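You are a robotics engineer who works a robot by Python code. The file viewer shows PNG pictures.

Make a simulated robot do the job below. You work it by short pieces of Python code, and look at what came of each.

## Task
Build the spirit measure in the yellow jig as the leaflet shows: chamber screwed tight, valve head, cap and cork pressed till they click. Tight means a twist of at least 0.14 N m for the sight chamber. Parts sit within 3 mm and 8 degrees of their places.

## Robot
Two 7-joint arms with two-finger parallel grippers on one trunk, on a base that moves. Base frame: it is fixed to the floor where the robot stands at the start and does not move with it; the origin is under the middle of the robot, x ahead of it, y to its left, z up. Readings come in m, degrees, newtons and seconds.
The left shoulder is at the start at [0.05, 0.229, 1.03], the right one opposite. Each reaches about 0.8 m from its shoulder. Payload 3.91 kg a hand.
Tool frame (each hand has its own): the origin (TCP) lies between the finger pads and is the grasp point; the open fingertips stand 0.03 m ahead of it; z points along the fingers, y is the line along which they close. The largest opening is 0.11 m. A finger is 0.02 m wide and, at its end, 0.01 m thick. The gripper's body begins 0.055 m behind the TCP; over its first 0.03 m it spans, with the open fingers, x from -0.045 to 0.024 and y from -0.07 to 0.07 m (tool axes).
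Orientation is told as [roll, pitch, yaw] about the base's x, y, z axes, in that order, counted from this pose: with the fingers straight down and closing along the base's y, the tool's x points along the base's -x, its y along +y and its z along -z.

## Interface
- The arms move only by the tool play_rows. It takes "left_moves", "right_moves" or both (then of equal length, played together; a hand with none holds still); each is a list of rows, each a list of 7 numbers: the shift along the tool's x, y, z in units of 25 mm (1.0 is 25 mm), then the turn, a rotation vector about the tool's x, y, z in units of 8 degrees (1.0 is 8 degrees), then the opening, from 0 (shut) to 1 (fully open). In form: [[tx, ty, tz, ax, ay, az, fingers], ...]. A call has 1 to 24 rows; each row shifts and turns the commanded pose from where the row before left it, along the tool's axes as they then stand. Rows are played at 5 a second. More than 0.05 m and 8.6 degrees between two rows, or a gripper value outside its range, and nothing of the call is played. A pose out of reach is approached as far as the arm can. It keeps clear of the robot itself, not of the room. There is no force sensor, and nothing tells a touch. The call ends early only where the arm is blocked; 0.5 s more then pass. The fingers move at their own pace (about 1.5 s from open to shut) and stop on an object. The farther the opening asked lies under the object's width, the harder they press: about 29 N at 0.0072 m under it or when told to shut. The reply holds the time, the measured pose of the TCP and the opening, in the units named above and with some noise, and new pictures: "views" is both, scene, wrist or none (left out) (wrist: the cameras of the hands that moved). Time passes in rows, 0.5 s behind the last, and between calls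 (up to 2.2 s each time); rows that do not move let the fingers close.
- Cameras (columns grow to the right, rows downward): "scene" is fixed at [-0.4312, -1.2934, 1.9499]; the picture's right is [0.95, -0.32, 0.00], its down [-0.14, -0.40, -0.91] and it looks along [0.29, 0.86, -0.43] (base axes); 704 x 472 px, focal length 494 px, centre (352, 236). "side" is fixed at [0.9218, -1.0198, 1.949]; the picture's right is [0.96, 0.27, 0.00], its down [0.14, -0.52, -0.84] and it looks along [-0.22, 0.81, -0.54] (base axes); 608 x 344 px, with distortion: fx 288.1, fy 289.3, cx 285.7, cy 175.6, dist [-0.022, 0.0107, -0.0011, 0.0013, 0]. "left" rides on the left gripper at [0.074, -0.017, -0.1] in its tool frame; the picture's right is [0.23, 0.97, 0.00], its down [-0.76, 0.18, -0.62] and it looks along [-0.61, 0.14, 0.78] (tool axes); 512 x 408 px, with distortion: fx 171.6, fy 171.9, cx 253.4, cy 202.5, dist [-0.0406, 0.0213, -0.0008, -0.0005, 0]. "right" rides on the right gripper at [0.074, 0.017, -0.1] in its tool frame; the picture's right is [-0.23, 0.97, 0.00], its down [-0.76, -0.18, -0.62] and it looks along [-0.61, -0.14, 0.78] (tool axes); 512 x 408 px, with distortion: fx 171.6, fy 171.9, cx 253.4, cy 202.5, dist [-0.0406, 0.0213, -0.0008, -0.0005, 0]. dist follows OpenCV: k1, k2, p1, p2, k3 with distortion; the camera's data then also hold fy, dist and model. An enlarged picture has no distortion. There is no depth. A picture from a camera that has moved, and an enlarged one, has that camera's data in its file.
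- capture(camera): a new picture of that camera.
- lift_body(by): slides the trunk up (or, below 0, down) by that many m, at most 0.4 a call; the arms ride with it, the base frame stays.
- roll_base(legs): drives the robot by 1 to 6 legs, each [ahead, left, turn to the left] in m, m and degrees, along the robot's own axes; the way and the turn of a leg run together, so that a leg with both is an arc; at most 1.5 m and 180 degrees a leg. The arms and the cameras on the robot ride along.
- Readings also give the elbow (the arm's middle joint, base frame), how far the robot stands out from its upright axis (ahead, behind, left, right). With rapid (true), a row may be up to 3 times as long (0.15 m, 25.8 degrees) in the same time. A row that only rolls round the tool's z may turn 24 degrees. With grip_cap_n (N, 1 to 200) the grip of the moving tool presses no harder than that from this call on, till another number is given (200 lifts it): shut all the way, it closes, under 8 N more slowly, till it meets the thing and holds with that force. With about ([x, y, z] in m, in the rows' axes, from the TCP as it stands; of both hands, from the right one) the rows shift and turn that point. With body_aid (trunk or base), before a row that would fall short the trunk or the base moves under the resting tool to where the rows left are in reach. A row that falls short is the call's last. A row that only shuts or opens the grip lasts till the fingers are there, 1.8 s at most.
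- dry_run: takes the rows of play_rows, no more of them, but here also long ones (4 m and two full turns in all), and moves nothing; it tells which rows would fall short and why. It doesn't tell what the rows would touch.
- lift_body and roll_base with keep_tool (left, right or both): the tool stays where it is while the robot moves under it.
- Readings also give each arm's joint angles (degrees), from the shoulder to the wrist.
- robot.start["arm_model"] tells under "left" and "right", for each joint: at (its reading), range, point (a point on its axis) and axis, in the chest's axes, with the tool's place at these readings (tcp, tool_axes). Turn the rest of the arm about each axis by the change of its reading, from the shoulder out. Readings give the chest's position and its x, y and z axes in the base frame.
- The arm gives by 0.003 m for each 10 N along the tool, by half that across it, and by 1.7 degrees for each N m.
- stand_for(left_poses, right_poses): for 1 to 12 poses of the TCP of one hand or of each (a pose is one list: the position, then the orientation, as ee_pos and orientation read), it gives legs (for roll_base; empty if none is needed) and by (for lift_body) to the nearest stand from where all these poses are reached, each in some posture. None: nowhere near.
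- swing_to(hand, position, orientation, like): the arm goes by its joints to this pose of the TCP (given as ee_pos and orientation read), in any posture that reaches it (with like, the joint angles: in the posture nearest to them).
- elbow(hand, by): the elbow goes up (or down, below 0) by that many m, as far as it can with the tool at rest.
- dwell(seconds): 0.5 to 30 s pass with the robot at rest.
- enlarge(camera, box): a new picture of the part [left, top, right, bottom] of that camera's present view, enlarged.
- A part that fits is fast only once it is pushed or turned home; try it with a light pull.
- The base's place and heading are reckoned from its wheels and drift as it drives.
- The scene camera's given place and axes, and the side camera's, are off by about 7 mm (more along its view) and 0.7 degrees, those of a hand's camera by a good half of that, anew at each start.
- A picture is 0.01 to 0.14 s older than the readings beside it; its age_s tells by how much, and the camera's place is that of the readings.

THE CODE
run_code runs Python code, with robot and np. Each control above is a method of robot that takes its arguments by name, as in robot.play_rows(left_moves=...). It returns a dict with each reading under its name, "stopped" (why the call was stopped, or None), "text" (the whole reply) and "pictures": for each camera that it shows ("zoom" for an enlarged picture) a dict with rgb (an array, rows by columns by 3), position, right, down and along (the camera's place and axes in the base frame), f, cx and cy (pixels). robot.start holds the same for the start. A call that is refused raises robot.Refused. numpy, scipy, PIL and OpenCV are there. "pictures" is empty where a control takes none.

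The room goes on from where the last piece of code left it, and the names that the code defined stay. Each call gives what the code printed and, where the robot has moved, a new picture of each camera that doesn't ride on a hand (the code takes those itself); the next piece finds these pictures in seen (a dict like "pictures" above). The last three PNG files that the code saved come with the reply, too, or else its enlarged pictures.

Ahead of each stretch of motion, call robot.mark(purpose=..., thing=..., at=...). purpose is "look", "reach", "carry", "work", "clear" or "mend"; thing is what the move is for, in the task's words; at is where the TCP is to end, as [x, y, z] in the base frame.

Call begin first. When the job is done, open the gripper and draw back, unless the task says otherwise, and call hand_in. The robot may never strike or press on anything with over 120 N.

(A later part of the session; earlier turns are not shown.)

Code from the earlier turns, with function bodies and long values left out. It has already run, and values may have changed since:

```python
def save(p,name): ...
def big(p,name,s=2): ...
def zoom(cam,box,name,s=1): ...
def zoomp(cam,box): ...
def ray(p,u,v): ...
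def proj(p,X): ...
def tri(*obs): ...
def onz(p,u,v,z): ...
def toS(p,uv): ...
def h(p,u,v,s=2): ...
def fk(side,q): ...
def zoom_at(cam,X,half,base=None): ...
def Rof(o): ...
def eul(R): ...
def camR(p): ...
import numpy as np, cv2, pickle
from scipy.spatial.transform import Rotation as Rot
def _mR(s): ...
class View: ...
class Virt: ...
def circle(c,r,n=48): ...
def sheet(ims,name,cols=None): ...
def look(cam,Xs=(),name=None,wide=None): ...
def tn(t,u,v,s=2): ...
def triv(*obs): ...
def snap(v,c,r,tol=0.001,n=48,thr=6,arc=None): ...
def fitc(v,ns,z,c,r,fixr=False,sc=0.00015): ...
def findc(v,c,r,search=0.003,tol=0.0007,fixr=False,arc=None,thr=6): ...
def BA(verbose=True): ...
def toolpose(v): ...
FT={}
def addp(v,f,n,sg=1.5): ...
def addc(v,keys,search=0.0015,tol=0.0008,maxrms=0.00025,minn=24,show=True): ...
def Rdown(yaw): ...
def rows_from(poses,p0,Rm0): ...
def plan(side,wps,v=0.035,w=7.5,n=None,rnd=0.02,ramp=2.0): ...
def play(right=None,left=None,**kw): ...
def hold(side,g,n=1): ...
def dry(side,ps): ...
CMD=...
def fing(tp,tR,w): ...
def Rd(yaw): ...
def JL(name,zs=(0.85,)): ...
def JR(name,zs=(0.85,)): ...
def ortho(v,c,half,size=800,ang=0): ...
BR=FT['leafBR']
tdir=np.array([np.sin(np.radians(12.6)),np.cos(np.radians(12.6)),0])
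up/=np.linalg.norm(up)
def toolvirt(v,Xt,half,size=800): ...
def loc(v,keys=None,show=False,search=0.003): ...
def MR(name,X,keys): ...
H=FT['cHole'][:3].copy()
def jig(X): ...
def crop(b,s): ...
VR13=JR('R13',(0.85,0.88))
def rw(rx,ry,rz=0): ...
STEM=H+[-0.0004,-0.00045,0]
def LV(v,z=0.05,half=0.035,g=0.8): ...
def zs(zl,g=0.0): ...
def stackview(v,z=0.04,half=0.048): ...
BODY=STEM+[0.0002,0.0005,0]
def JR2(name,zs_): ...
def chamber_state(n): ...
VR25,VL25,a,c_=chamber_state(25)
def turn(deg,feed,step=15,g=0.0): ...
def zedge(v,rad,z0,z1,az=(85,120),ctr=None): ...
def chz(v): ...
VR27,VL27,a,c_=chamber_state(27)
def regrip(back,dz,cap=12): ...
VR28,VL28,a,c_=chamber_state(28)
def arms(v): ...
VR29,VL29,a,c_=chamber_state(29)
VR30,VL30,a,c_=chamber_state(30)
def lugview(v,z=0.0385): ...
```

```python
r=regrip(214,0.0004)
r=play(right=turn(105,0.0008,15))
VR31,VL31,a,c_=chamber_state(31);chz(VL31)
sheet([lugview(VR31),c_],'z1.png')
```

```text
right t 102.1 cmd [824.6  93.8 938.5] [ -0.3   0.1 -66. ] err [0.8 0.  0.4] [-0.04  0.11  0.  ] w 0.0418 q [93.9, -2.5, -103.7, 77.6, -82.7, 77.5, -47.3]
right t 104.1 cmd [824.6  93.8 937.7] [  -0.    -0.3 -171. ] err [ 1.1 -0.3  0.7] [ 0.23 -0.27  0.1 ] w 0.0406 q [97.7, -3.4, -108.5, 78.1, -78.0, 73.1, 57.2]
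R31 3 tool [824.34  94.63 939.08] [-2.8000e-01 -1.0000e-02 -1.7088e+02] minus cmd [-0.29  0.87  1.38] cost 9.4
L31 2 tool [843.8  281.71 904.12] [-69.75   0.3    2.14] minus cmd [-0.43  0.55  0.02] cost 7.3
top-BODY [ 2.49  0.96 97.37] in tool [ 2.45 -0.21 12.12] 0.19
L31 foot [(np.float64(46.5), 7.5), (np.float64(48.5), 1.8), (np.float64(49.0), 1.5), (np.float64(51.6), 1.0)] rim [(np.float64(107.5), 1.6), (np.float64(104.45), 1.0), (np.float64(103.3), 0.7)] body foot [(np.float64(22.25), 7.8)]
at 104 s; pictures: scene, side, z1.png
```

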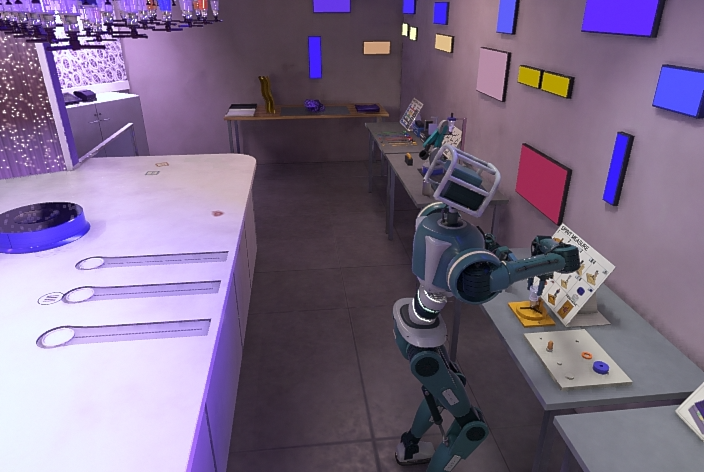

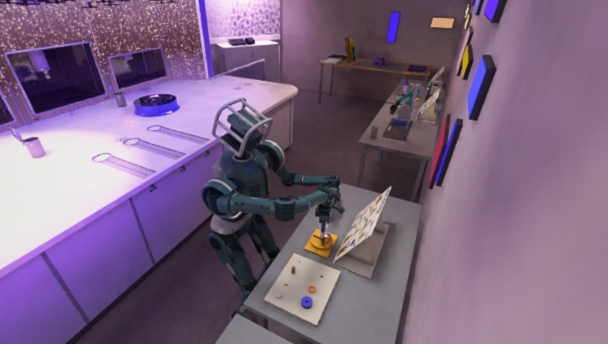

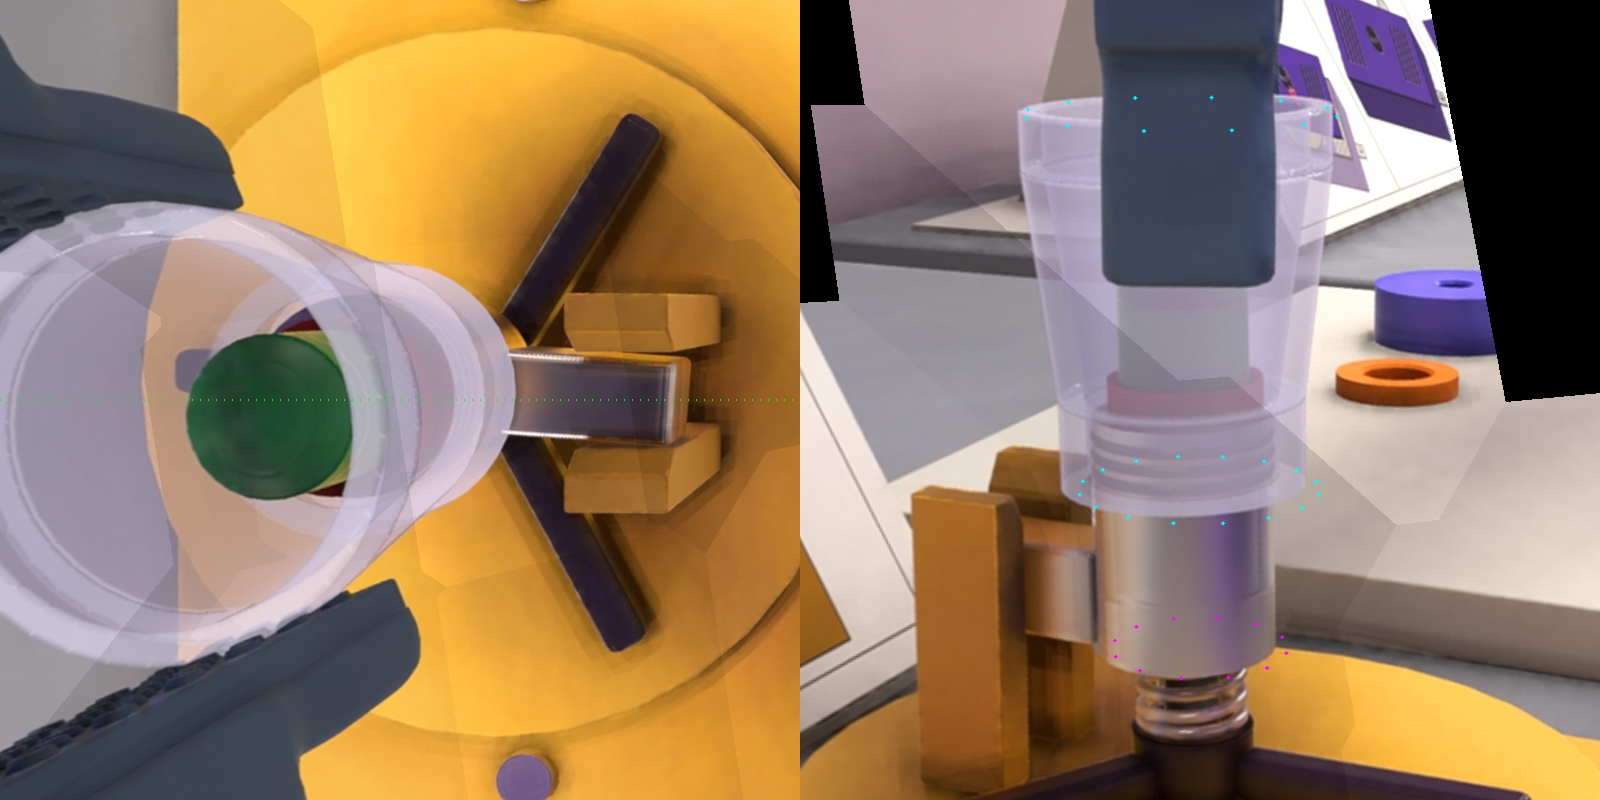

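```python
before=r
p,Rc,_=CMD['right']
r=play(right=[(p,Rc,0.055)])
VR32,VL32,a,c_=chamber_state(32);chz(VL32)
for k in ('right_orientation','right_joint angles','right_ee_pos'): print(before[k],r[k])
print(eul(VR31.tool()[1]),eul(VR32.tool()[1]))
sheet([lugview(VR32),c_],'z1.png')
```

```text
right t 104.7 cmd [824.6  93.8 937.7] [  -0.    -0.3 -171. ] err [ 1.1 -0.3  1.5] [-0.  -0.1 -0.2] w 0.0554 q [97.6, -3.4, -108.6, 78.0, -78.0, 73.2, 57.5]
R32 3 tool [824.43  93.27 938.64] [-7.0000e-02  1.0000e-02 -1.7124e+02] minus cmd [-0.2  -0.49  0.94] cost 7.8
L32 2 tool [843.94 281.4  904.07] [-69.73   0.32   2.13] minus cmd [-0.29  0.25 -0.03] cost 6.7
top-BODY [ 0.66  0.46 96.93] in tool [ 0.69 -1.41 12.12] 0.06
L32 foot [(np.float64(45.65), 9.7), (np.float64(47.75), 2.6), (np.float64(48.45), 1.8), (np.float64(53.4), 1.8)] rim [(np.float64(106.3), 1.6), (np.float64(103.2), 0.9), (np.float64(102.15), 0.9)] body foot [(np.float64(20.95), 9.2)]
[-0.2, 0.0, -170.9] [0.0, -0.2, -171.2]
[97.7, -3.4, -108.5, 78.1, -78.0, 73.1, 57.2] [97.6, -3.4, -108.6, 78.0, -78.0, 73.2, 57.5]
[0.8257, 0.0935, 0.9384] [0.8257, 0.0935, 0.9392]
[-3.11901514e-01 -1.92987291e-02 -1.70872892e+02] [-1.05288380e-01  9.65317717e-03 -1.71244363e+02]
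at 105 s; pictures: scene, side, z1.png
```

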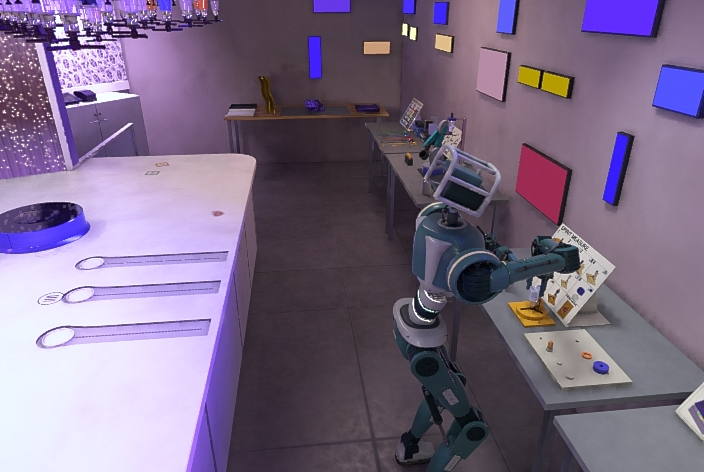

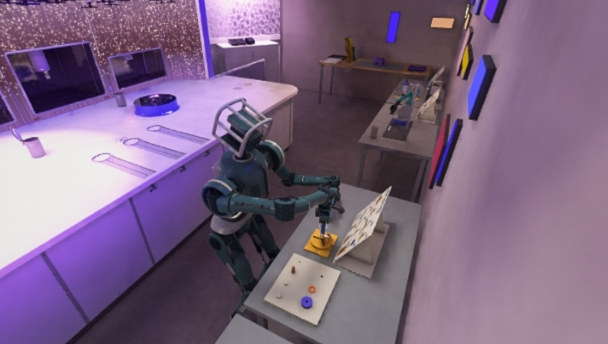

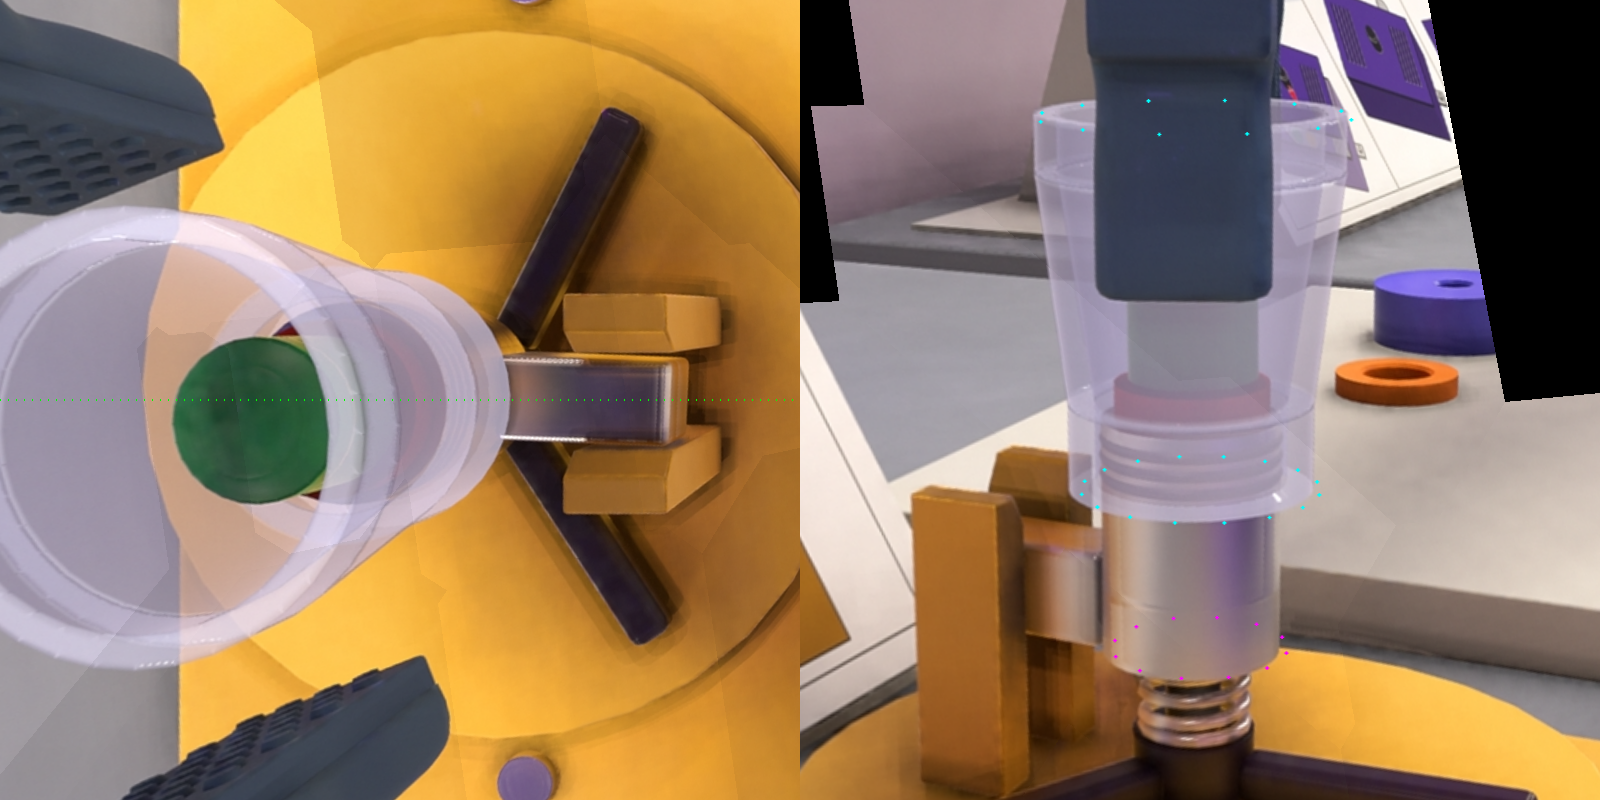

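```python
def armview(v):
    o=ortho(v,[H[0],H[1],H[2]+0.0075],0.06,ang=-12.6)
    for k in range(3):
        an=np.radians(180+120*k)
        for rr in np.linspace(0.015,0.055,14): cv2.circle(o,(int(round(399.5+rr*np.cos(an)/0.00015)),int(round(399.5-rr*np.sin(an)/0.00015))),1,(0,255,0),-1)
    return o
p,Rc,_=CMD['right'];p=p+[0.0002,0.0012,0]
r=play(right=[(p,Rc,0.048),(p,Rc,0.0)],grip_cap_n=22);r0=r
VR33=JR2('R33',(0.90,0.93));loc(VR33)
r=play(right=turn(15,0.0002,5))
VR34,VL34,a,c_=chamber_state(34);chz(VL34)
for k in ('right_orientation','right_joint angles','right_ee_pos'): print(r0[k],r[k])
sheet([armview(VR32),armview(VR34),c_],'z1.png')
```

```text
right t 106.0 cmd [824.8  95.  937.7] [  -0.    -0.3 -171. ] err [ 0.9 -0.1  1.5] [ 0.01 -0.2  -0.2 ] w 0.0405 q [97.7, -3.6, -108.6, 77.9, -78.0, 73.2, 57.6]
R33 3 tool [824.25  95.13 938.82] [ 1.0000e-02  2.0000e-02 -1.7123e+02] minus cmd [-0.58  0.17  1.12] cost 6.6
right t 107.0 cmd [824.8  95.  937.5] [ 1.00e-01 -3.00e-01  1.74e+02] err [0.7 1.  0.8] [ 0.13 -0.31  0.5 ] w 0.0412 q [98.2, -3.9, -109.1, 77.8, -77.2, 72.8, 71.7]
R34 3 tool [824.1   95.85 939.51] [-1.1000e-01 -5.0000e-02  1.7453e+02] minus cmd [-0.73  0.89  2.01] cost 9.3
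L34 2 tool [843.76 281.51 904.06] [-69.74   0.29   2.14] minus cmd [-0.47  0.36 -0.04] cost 7.3
top-BODY [ 0.85  1.51 97.81] in tool [ 0.99 -0.06 12.12] 0.13
L34 foot [(np.float64(46.5), 10.4), (np.float64(48.55), 2.7), (np.float64(54.2), 1.7), (np.float64(51.7), 1.6)] rim [(np.float64(101.95), 6.7), (np.float64(99.2), 3.1), (np.float64(101.25), 1.4)] body foot [(np.float64(20.85), 7.6)]
[0.0, -0.1, -171.2] [-0.1, 0.0, 174.5]
[97.7, -3.6, -108.6, 77.9, -78.0, 73.2, 57.6] [98.2, -3.9, -109.1, 77.8, -77.2, 72.8, 71.7]
[0.8257, 0.0949, 0.9392] [0.8255, 0.096, 0.9383]
at 107 s; pictures: scene, side
```

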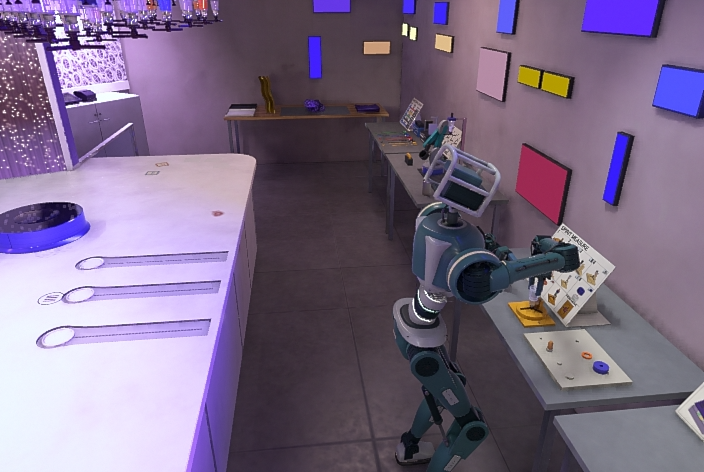

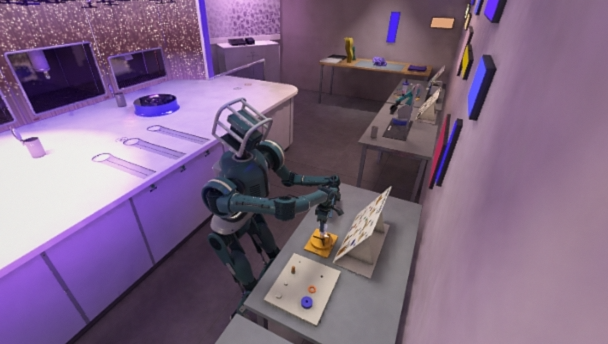

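```python
sheet([armview(VR32),armview(VR34)],'z1.png')
sheet([VL32.virt(H+[0,0,0.025],0.055).gain(1,0.8).circ(H+[0,0,0.010],0.0088,n=16),VL34.virt(H+[0,0,0.025],0.055).gain(1,0.8).circ(H+[0,0,0.010],0.0088,n=16)],'z2.png')
```

```text
at 107 s; pictures: z1.png, z2.png
```

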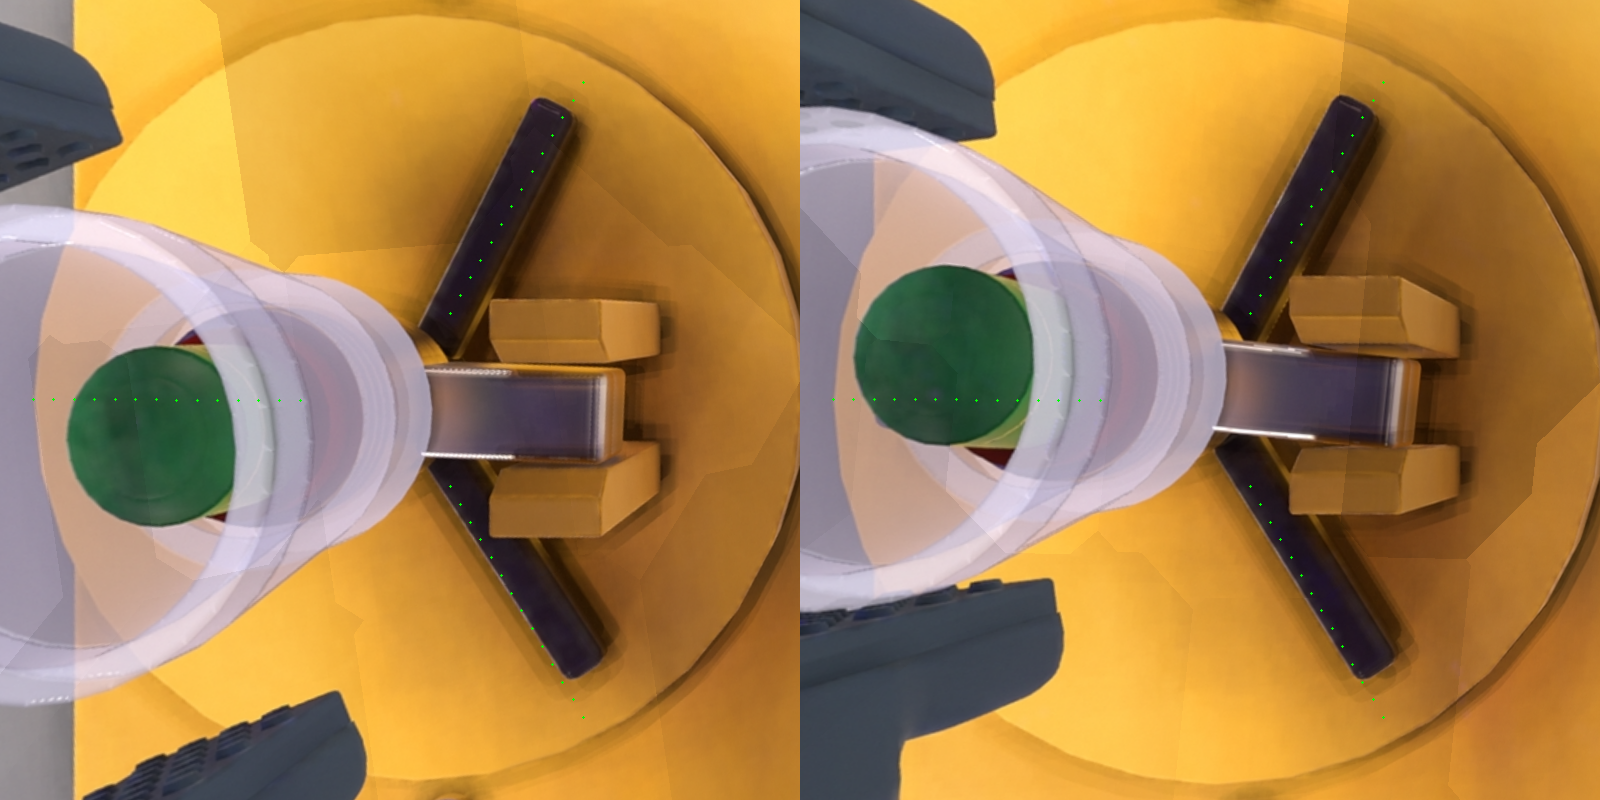

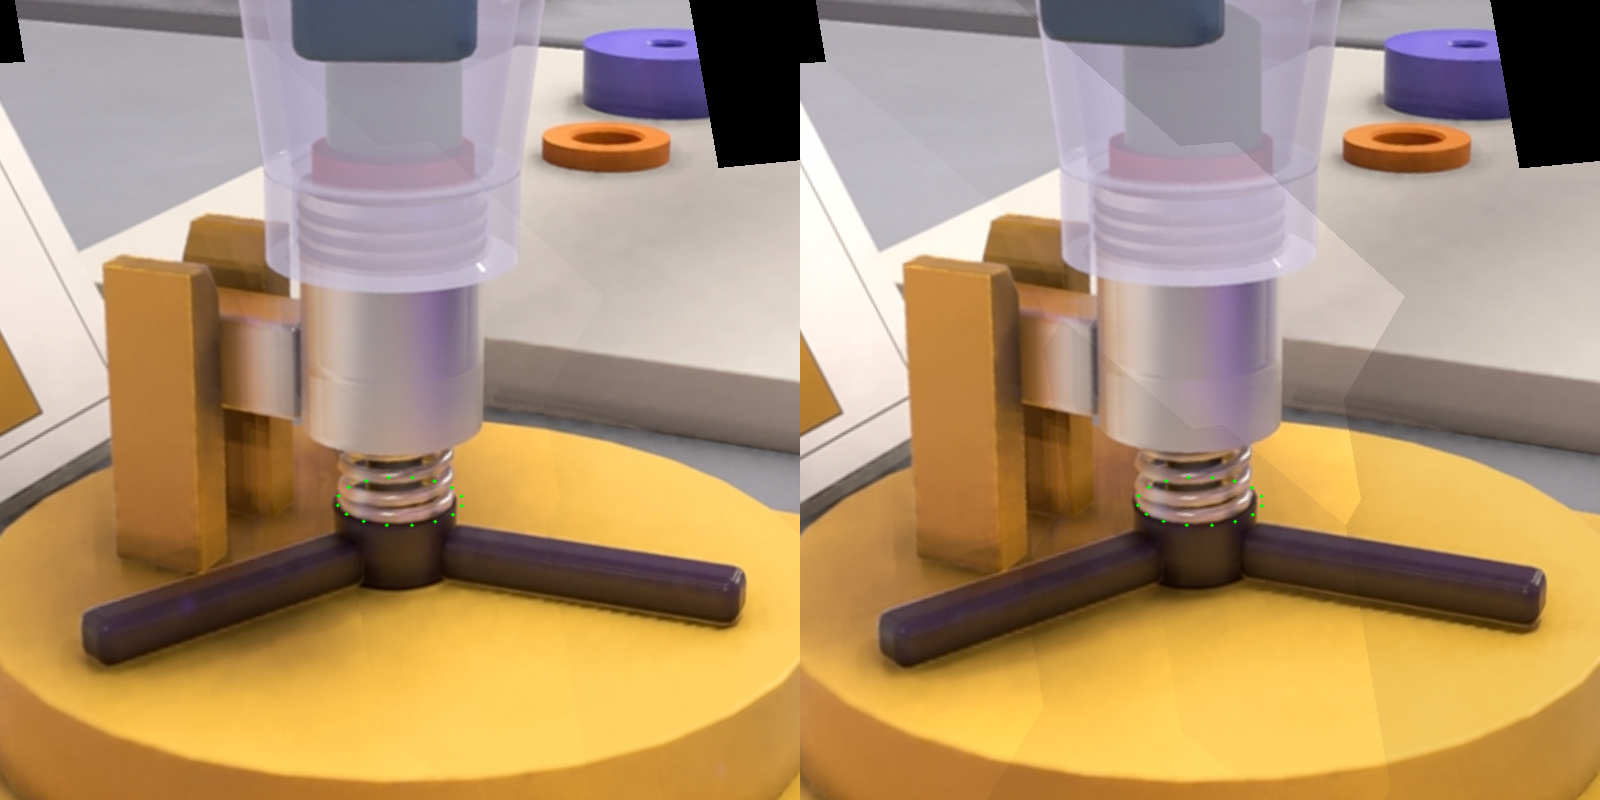

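```python
robot.mark(purpose='clear',thing='sight chamber',at=[0.8246,0.094,0.975])
p,Rc,_=CMD['right'];p=p+[-0.0003,-0.0005,0];Rc=Rc@Rot.from_rotvec([0,0,np.radians(-2.5)]).as_matrix()
r=play(right=[(p,Rc,0.0),(p,Rc,0.056)])
CB=FT['cBlue'][:3].copy()
CP=np.r_[CB[:2]+[0.0008,-0.0018],0.8465]
robot.mark(purpose='reach',thing='cap',at=list(CP))
FIX=rw(0,0)
ps=plan('right',[([p[0],p[1],0.982],None,None),([p[0],p[1]-0.07,0.975],None,None),([CP[0],CP[1]+0.02,0.915],Rd(-183),0.068),([CP[0],CP[1],0.885],None,None),(CP,None,None)],v=0.036,w=7.8,rnd=0.012,ramp=2.5)
r=play(right=ps)
VR35=MR('R35',CB,['cCork','cOr']);[VR35.grab(CB+d) for d in ([0.015,0,0],[-0.015,0,0])]
tp,tR=loc(VR35,['cBlue','cCork','cOr'],show=True)
VL35=JL('L35',(0.87,0.91));loc(VL35)
print('cap in tool',(tR.T@(CB-tp)*1000).round(2));chz(VL35)
a=VR35.virt(CB-[0,0,0.008],0.05).circ(CB,0.0249,(255,0,255),n=12).dots(fing(tp,tR,0.0692),(255,0,0))
c_=VL35.virt(BODY+[0,0,0.05],0.06).circ(BODY+[0,0,0.0975],0.021,(0,255,255),n=12).circ(BODY+[0,0,0.0457],0.0167,(0,255,255),n=16).circ(BODY+[0,0,0.022],0.0124,(255,0,255),n=12).circ(H+[0,0,0.010],0.0088,n=16)
sheet([a,c_],'z1.png')
```

```text
right t 107.6 cmd [824.5  94.5 937.5] [  0.   -0.3 176.5] err [ 0.4 -1.2  0.9] [ 0.14 -0.21 -0.1 ] w 0.0562 q [98.0, -3.6, -109.1, 77.9, -77.4, 72.7, 69.8]
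right t 111.6 cmd [ 822.2 -287.1  846.5] [  0.   0. 177.] err [-1.1  0.8  0.8] [-0.01 -0.1  -0.  ] w 0.0684 q [90.0, 44.3, -117.3, 82.8, -86.4, 62.8, 28.6]
R35 cBlue [0.4  0.28] 47 0.05 True
R35 cCork [-1.47 -2.64] 14 0.16 False
R35 cOr [0.43 0.12] 43 0.05 True
R35 2 tool [ 820.34 -285.5   847.23] [3.0000e-02 2.1000e-01 1.7688e+02] minus cmd [-1.85  1.64  0.73] cost 0.8
L35 2 tool [843.85 281.46 903.98] [-69.75   0.31   2.14] minus cmd [-0.38  0.3  -0.12] cost 7.5
cap in tool [ 0.99 -0.22 13.8 ]
L35 foot [(np.float64(45.45), 9.5), (np.float64(47.55), 2.7), (np.float64(53.25), 2.3), (np.float64(48.35), 2.1)] rim [(np.float64(101.5), 6.9), (np.float64(97.75), 4.8), (np.float64(100.75), 2.5)] body foot [(np.float64(20.65), 12.5)]
at 112 s; pictures: scene, side, z1.png
```

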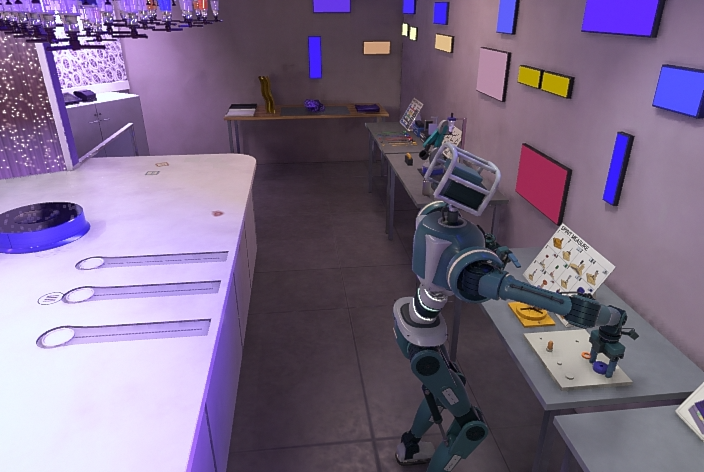

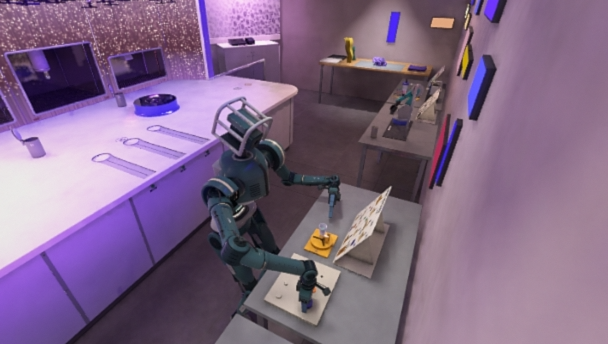

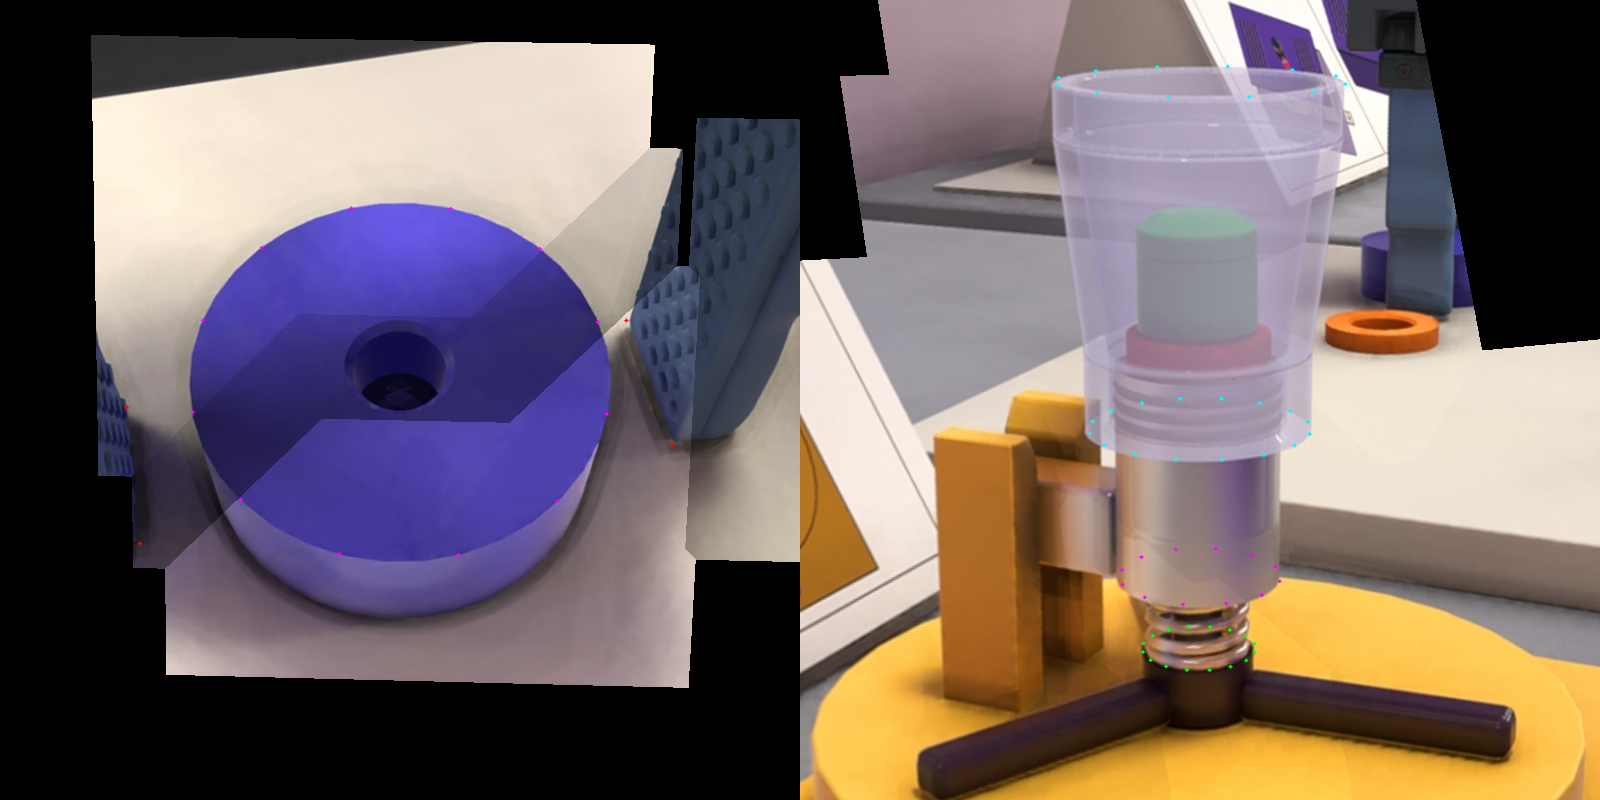

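```python
VD2=look('side',[H+[0,0,0.05]],'side2')
qd=findc(VD2,FT['cDisc'],FT['cDisc'][3],fixr=True,search=0.002,tol=0.001);qc=findc(VD2,BODY+[0,0,0.0975],0.021,fixr=True,search=0.002,tol=0.001,thr=3)
print('side: disc',(qd[0]-H)*1000,qd[3],'rim',(qc[0]-BODY)*1000,qc[3])
d=CB-tp
c=CMD['right'][0]+[d[0],d[1],0];Rc=CMD['right'][1]
r=play(right=[(c,Rc,0.058),(c,Rc,0.0)],grip_cap_n=30)
assert 0.046<r['right_width']<0.052
T=BODY+[0.0006,-0.0002,0]
robot.mark(purpose='carry',thing='cap',at=[T[0],T[1],0.951])
FIX=rw(-0.05,0.15)
ps=plan('right',[([c[0],c[1],0.89],None,None),([c[0],c[1]+0.08,0.955],None,None),([T[0],T[1]-0.07,0.98],None,None),([T[0],T[1]-0.002,0.98],Rd(-183),None),([T[0],T[1],0.962],None,None)],v=0.035,rnd=0.012,ramp=3)
r=play(right=ps)
VR36=JR2('R36',(0.90,0.945));VR36.grab([H[0]+0.015,H[1],0.945]);VR36.grab([H[0]-0.015,H[1],0.945]);tp,tR=loc(VR36,show=True)
VL36=JL('L36',(0.87,0.91,0.945));loc(VL36)
KT=np.array([0,0,0.0138])
q=findc(VR36,tp+tR@KT,0.0249,fixr=True,search=0.002);print((q[0]-BODY)*1000,tR.T@(q[0]-tp)*1000,q[3])
a=VR36.virt(BODY+[0,0,0.09],0.05).circ(q[0],0.0249,(0,255,255),n=12).circ(BODY+[0,0,0.0455],0.0167,(255,0,255),n=24)
c_=VL36.virt(BODY+[0,0,0.095],0.035).circ(q[0],0.0249,(0,255,255),n=12).circ(q[0]-[0,0,0.018],0.0249,(0,255,255),n=12).circ(BODY+[0,0,0.0975],0.021,(255,0,255),n=12)
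sheet([a,c_],'z1.png')
```

```text
side: disc [-0.34599842 -0.24710129 -0.22859235] 0.0001390245571155056 rim [-0.31080413  0.85542596 97.5       ] 0.00018324669466330203
right t 112.7 cmd [ 823.3 -287.   846.5] [  0.   0. 177.] err [-1.  -1.   1.6] [-0.01 -0.2  -0.  ] w 0.0489 q [89.9, 44.3, -117.2, 82.6, -86.4, 62.8, 28.5]
right t 116.6 cmd [824.8  94.1 962. ] [ 1.00e-01 -1.00e-01  1.77e+02] err [-0.5 -1.4  1.2] [ 0.04 -0.35  0.  ] w 0.0489 q [99.3, -2.9, -106.6, 78.8, -77.3, 75.3, 69.6]
R36 cScrew [1.35 1.23] 47 0.09 True
R36 cScrew2 [1.51 1.06] 48 0.06 True
R36 cDisc [1.53 1.05] 29 0.15 True
R36 3 tool [824.14  94.4  963.33] [2.0000e-02 3.2000e-01 1.7698e+02] minus cmd [-0.68  0.27  1.33] cost 11.0
L36 2 tool [843.91 281.54 903.99] [-69.77   0.3    2.13] minus cmd [-0.32  0.39 -0.12] cost 5.9
[8.56025338e-02 8.68094835e-02 1.19936937e+02] [ 0.09053405 -0.03358401 13.80048698] 4.2624320433682366e-05
at 117 s; pictures: scene, side, z1.png
```

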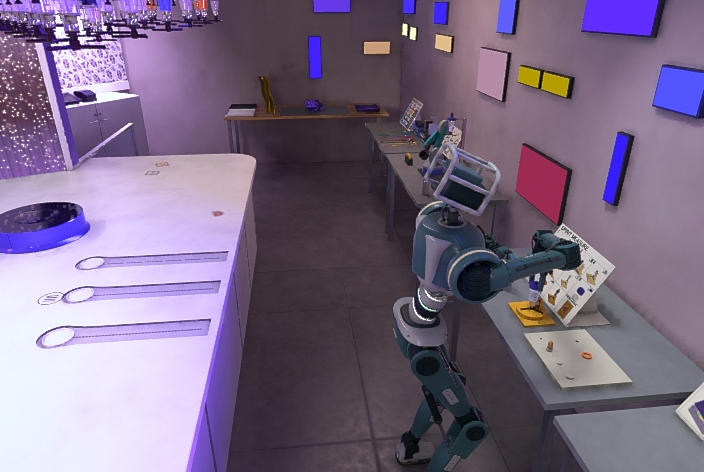

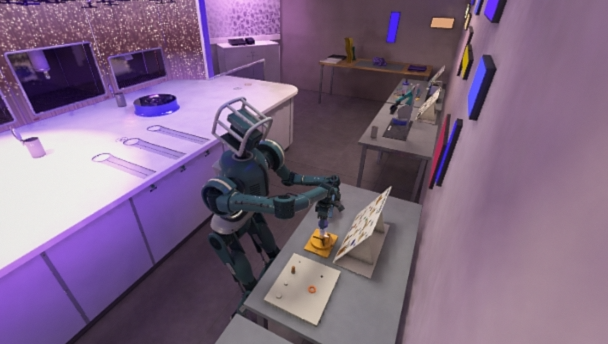

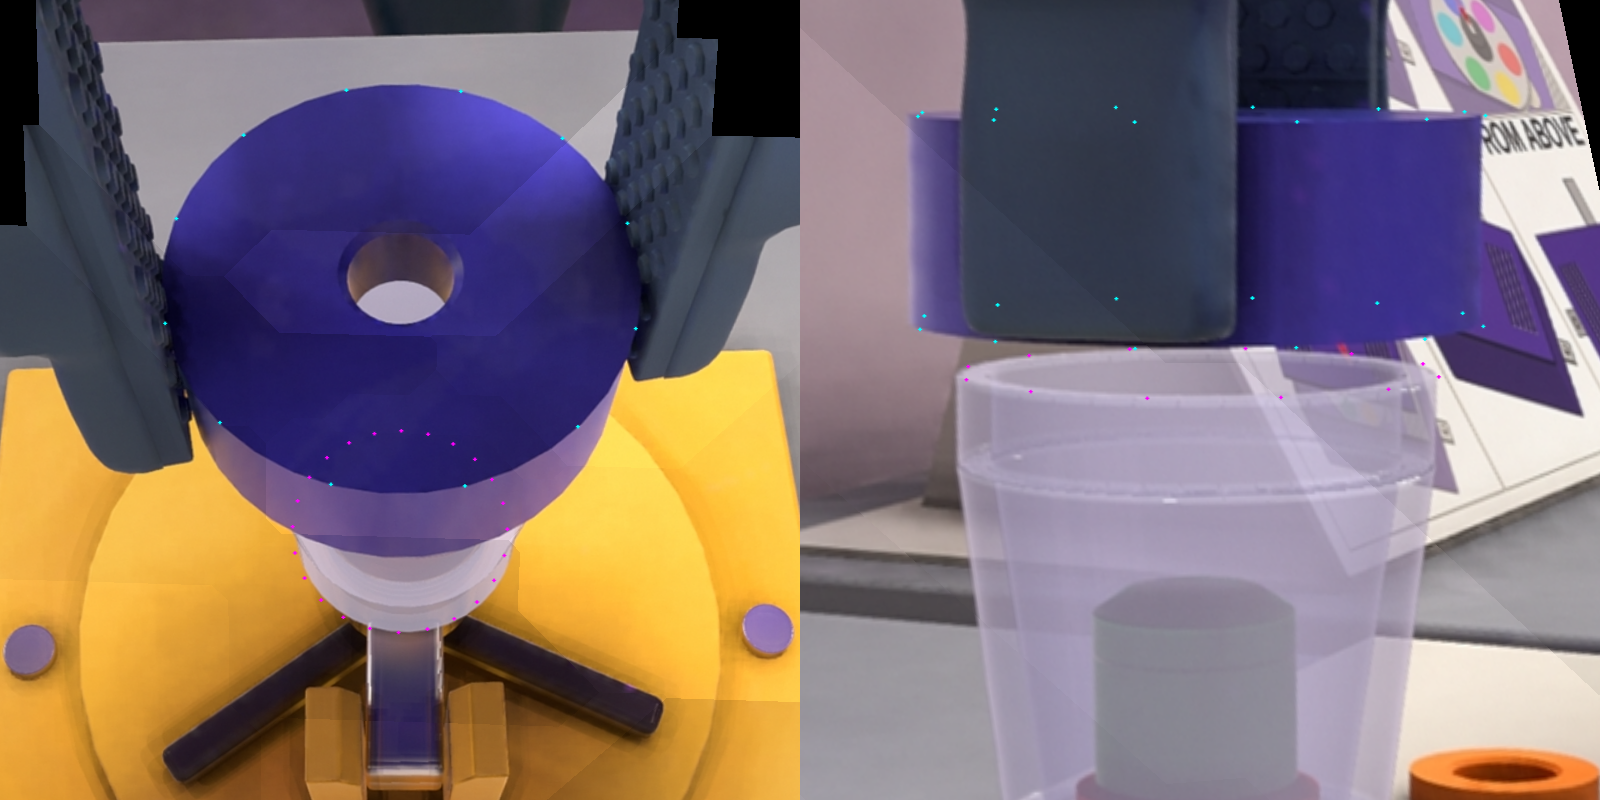

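```python
c=CMD['right'][0]+[-0.0003,0.00095,0];Rc=rw(0,0.12)@CMD['right'][1]
robot.mark(purpose='work',thing='cap (press till it clicks)',at=[c[0],c[1],0.951])
ps=plan('right',[([c[0],c[1],0.9605],Rc,None),([c[0],c[1],0.944],None,None)],v=0.0035,rnd=0.0005,ramp=1.5)
r=play(right=ps)
def cap_state(n):
    vr=JR2('R%d'%n,(0.90,0.94));vr.grab([H[0]+0.015,H[1],0.94]);vr.grab([H[0]-0.015,H[1],0.94]);tp,tR=loc(vr)
    vl=JL('L%d'%n,(0.87,0.91,0.945));loc(vl)
    print('cap foot',zedge(vl,0.0249,0.084,0.102,az=(125,150)),'cap top',zedge(vl,0.0249,0.102,0.118,az=(125,150))[:3],'chamber foot',zedge(vl,0.0167,0.042,0.056)[:1])
    c=vl.virt(BODY+[0,0,0.058],0.065).circ(BODY+[0,0,0.0895],0.0249,(0,255,255),n=12).circ(BODY+[0,0,0.1075],0.0249,(0,255,255),n=12).circ(BODY+[0,0,0.0455],0.0167,(0,255,255),n=16).circ(H+[0,0,0.010],0.0088,n=16)
    return vr,vl,c
VR37,VL37,c_=cap_state(37)
sheet([VL37.virt(BODY+[0,0,0.095],0.035).gain(1,0.8),c_],'z1.png')
```

```text
right t 118.2 cmd [824.5  95.1 944. ] [ 1.00e-01 -3.00e-01  1.77e+02] err [ 0.7 -0.1  8.4] [ 0.06 -0.17 -0.1 ] w 0.0489 q [97.9, -3.4, -107.3, 77.8, -77.9, 74.5, 69.3]
R37 3 tool [824.69  95.23 951.73] [-2.0000e-02 -1.0000e-01  1.7689e+02] minus cmd [0.17 0.15 7.73] cost 9.5
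L37 2 tool [843.46 281.29 904.33] [-69.72   0.22   2.13] minus cmd [-0.78  0.13  0.22] cost 9.2
cap foot [(np.float64(90.65), 19.8), (np.float64(84.6), 2.8), (np.float64(89.75), 1.9), (np.float64(86.9), 0.6)] cap top [(np.float64(108.5), 6.4), (np.float64(114.35), 4.0), (np.float64(111.0), 3.0)] chamber foot [(np.float64(45.5), 9.2)]
at 118 s; pictures: scene, side, z1.png
```

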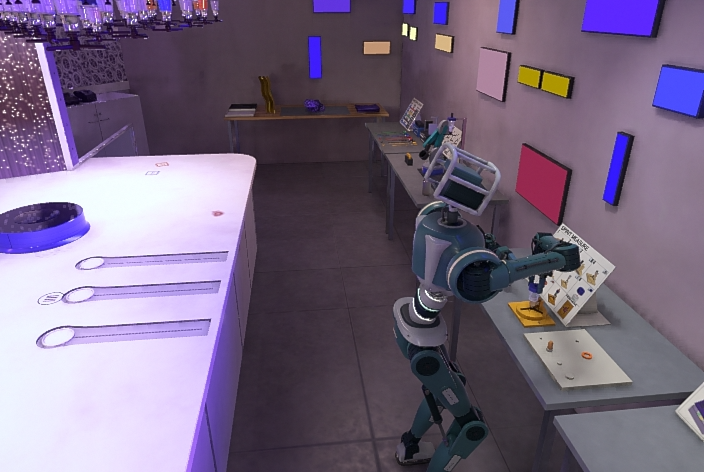

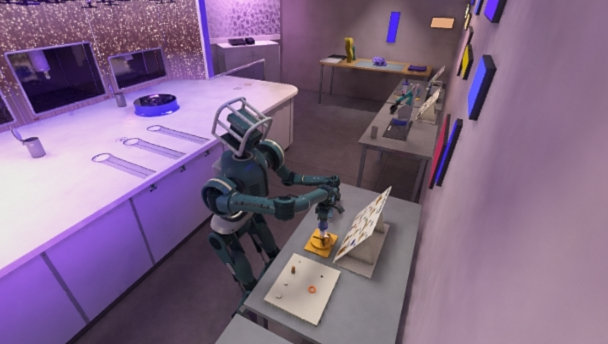

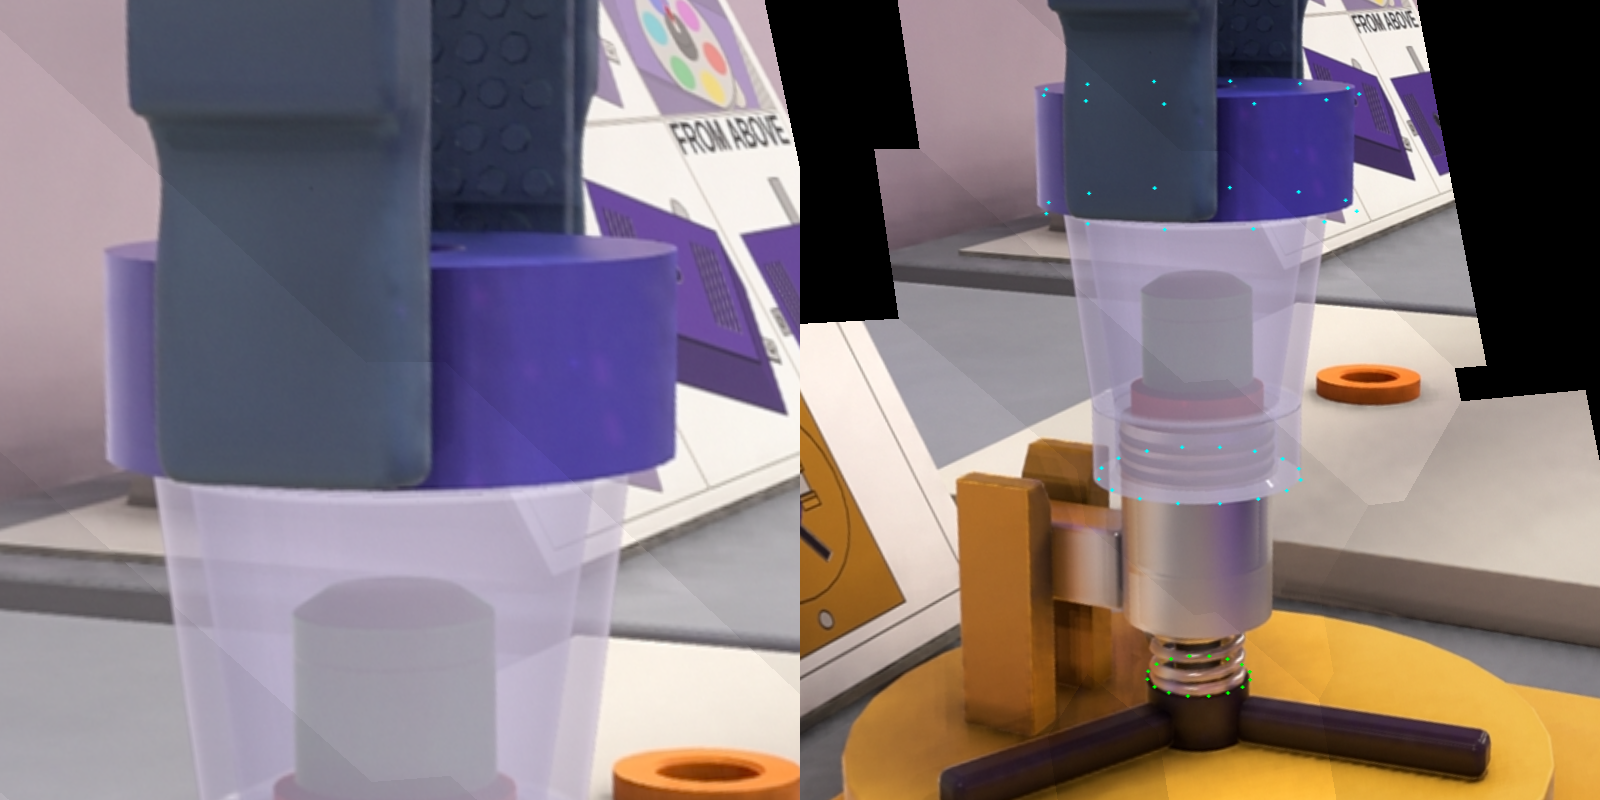

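```python
c=CMD['right'][0].copy();Rc=CMD['right'][1]
r=play(right=zs([0.9425,0.941,0.940]))
VR38,VL38,c_=cap_state(38)
sheet([VL38.virt(BODY+[0,0,0.095],0.035).gain(1,0.8),c_],'z1.png')
```

```text
right t 119.1 cmd [824.5  95.1 940. ] [ 1.00e-01 -3.00e-01  1.77e+02] err [ 0.6  0.3 12.1] [ 0.15 -0.28 -0.1 ] w 0.0491 q [97.9, -3.4, -107.4, 77.8, -78.1, 74.4, 69.4]
R38 3 tool [824.61  95.66 951.47] [4.0000e-02 1.8000e-01 1.7685e+02] minus cmd [ 0.08  0.58 11.47] cost 10.6
L38 2 tool [843.03 281.05 904.62] [-69.69   0.19   2.11] minus cmd [-1.2  -0.1   0.51] cost 11.3
cap foot [(np.float64(90.4), 19.3), (np.float64(84.4), 2.8), (np.float64(89.55), 2.1), (np.float64(86.85), 0.8)] cap top [(np.float64(108.3), 7.8), (np.float64(114.35), 4.3), (np.float64(108.85), 3.5)] chamber foot [(np.float64(45.25), 8.8)]
at 119 s; pictures: scene, side, z1.png
```

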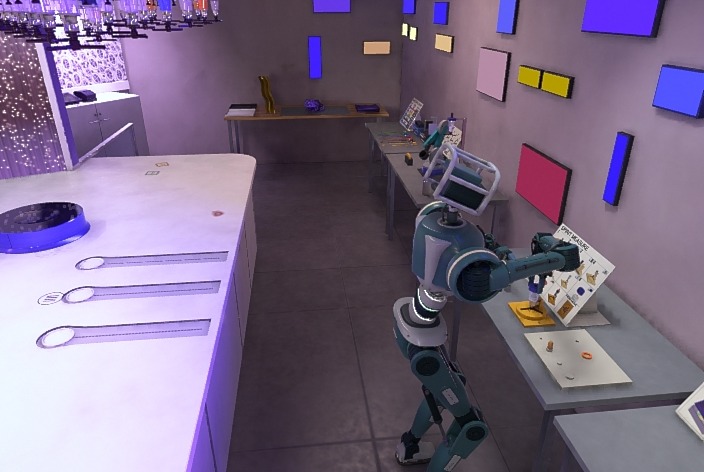

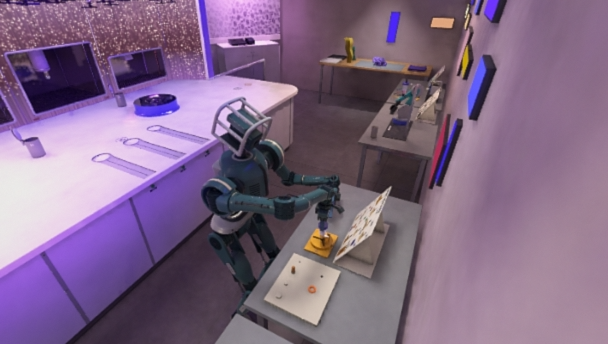

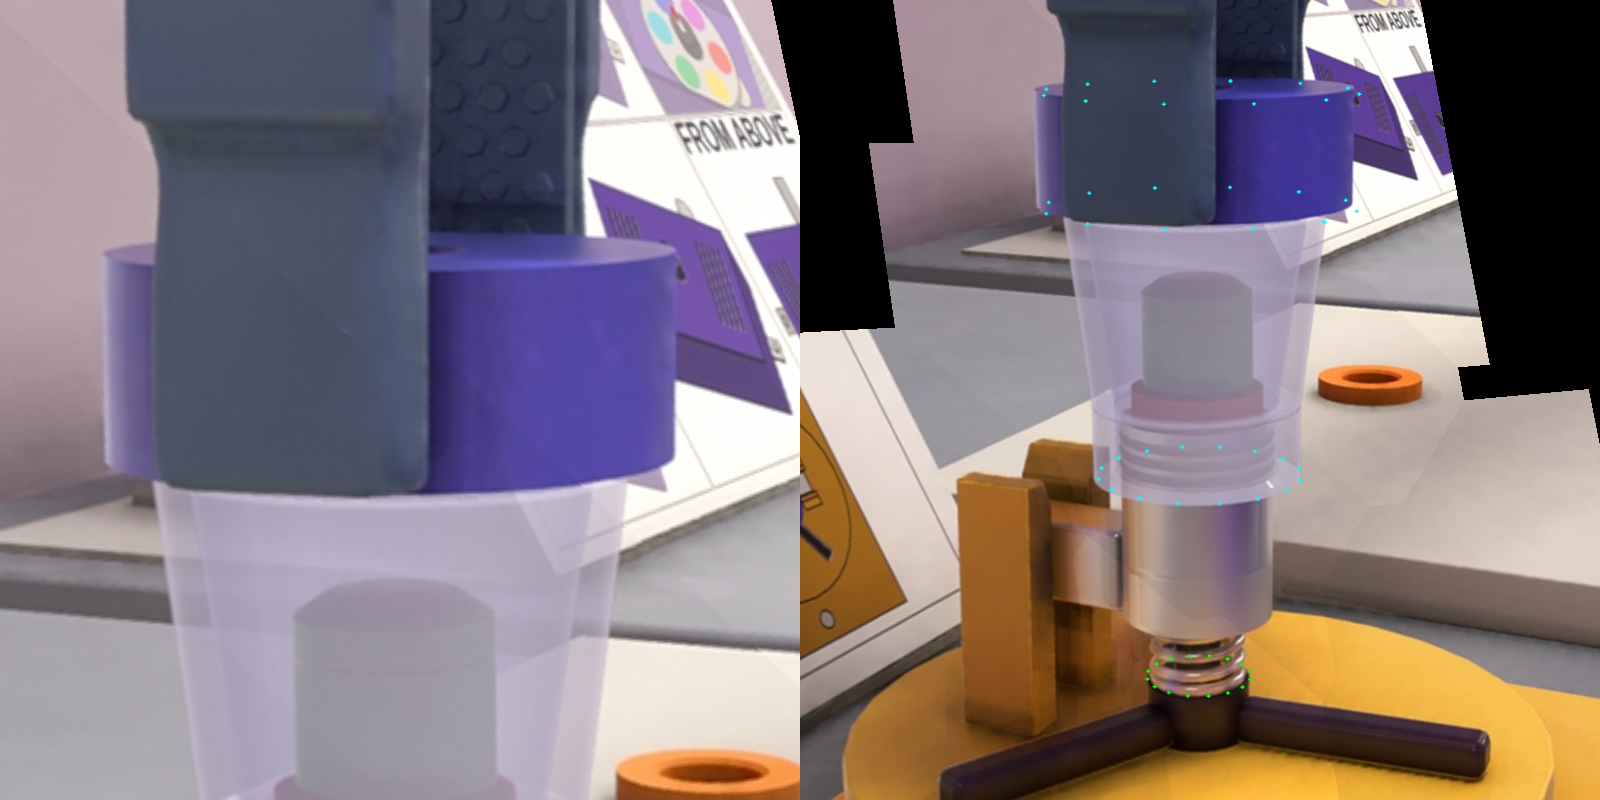

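```python
cc=BR+tdir*0.153+up*0.052
vv=look('left',[],'Lx');vv.eps=VL38.eps.copy()
for dd in (0,0.025,-0.02): vv.grab(cc+up*dd,20)
g=(np.arange(1000)-499.5)/1000*0.07;x,y=np.meshgrid(g,g)
I=np.clip(vv.sample(cc-x[...,None]*tdir-y[...,None]*up+up*0.005)[0],0,255).astype(np.uint8)
sheet([I],'z1.png')
sheet([VL38.virt(BODY+[0,0,0.088],0.015).gain(1,1.5),VL35.virt(BODY+[0,0,0.088],0.015).gain(1,1.5)],'z2.png')
```

```text
at 119 s; pictures: z1.png, z2.png
```

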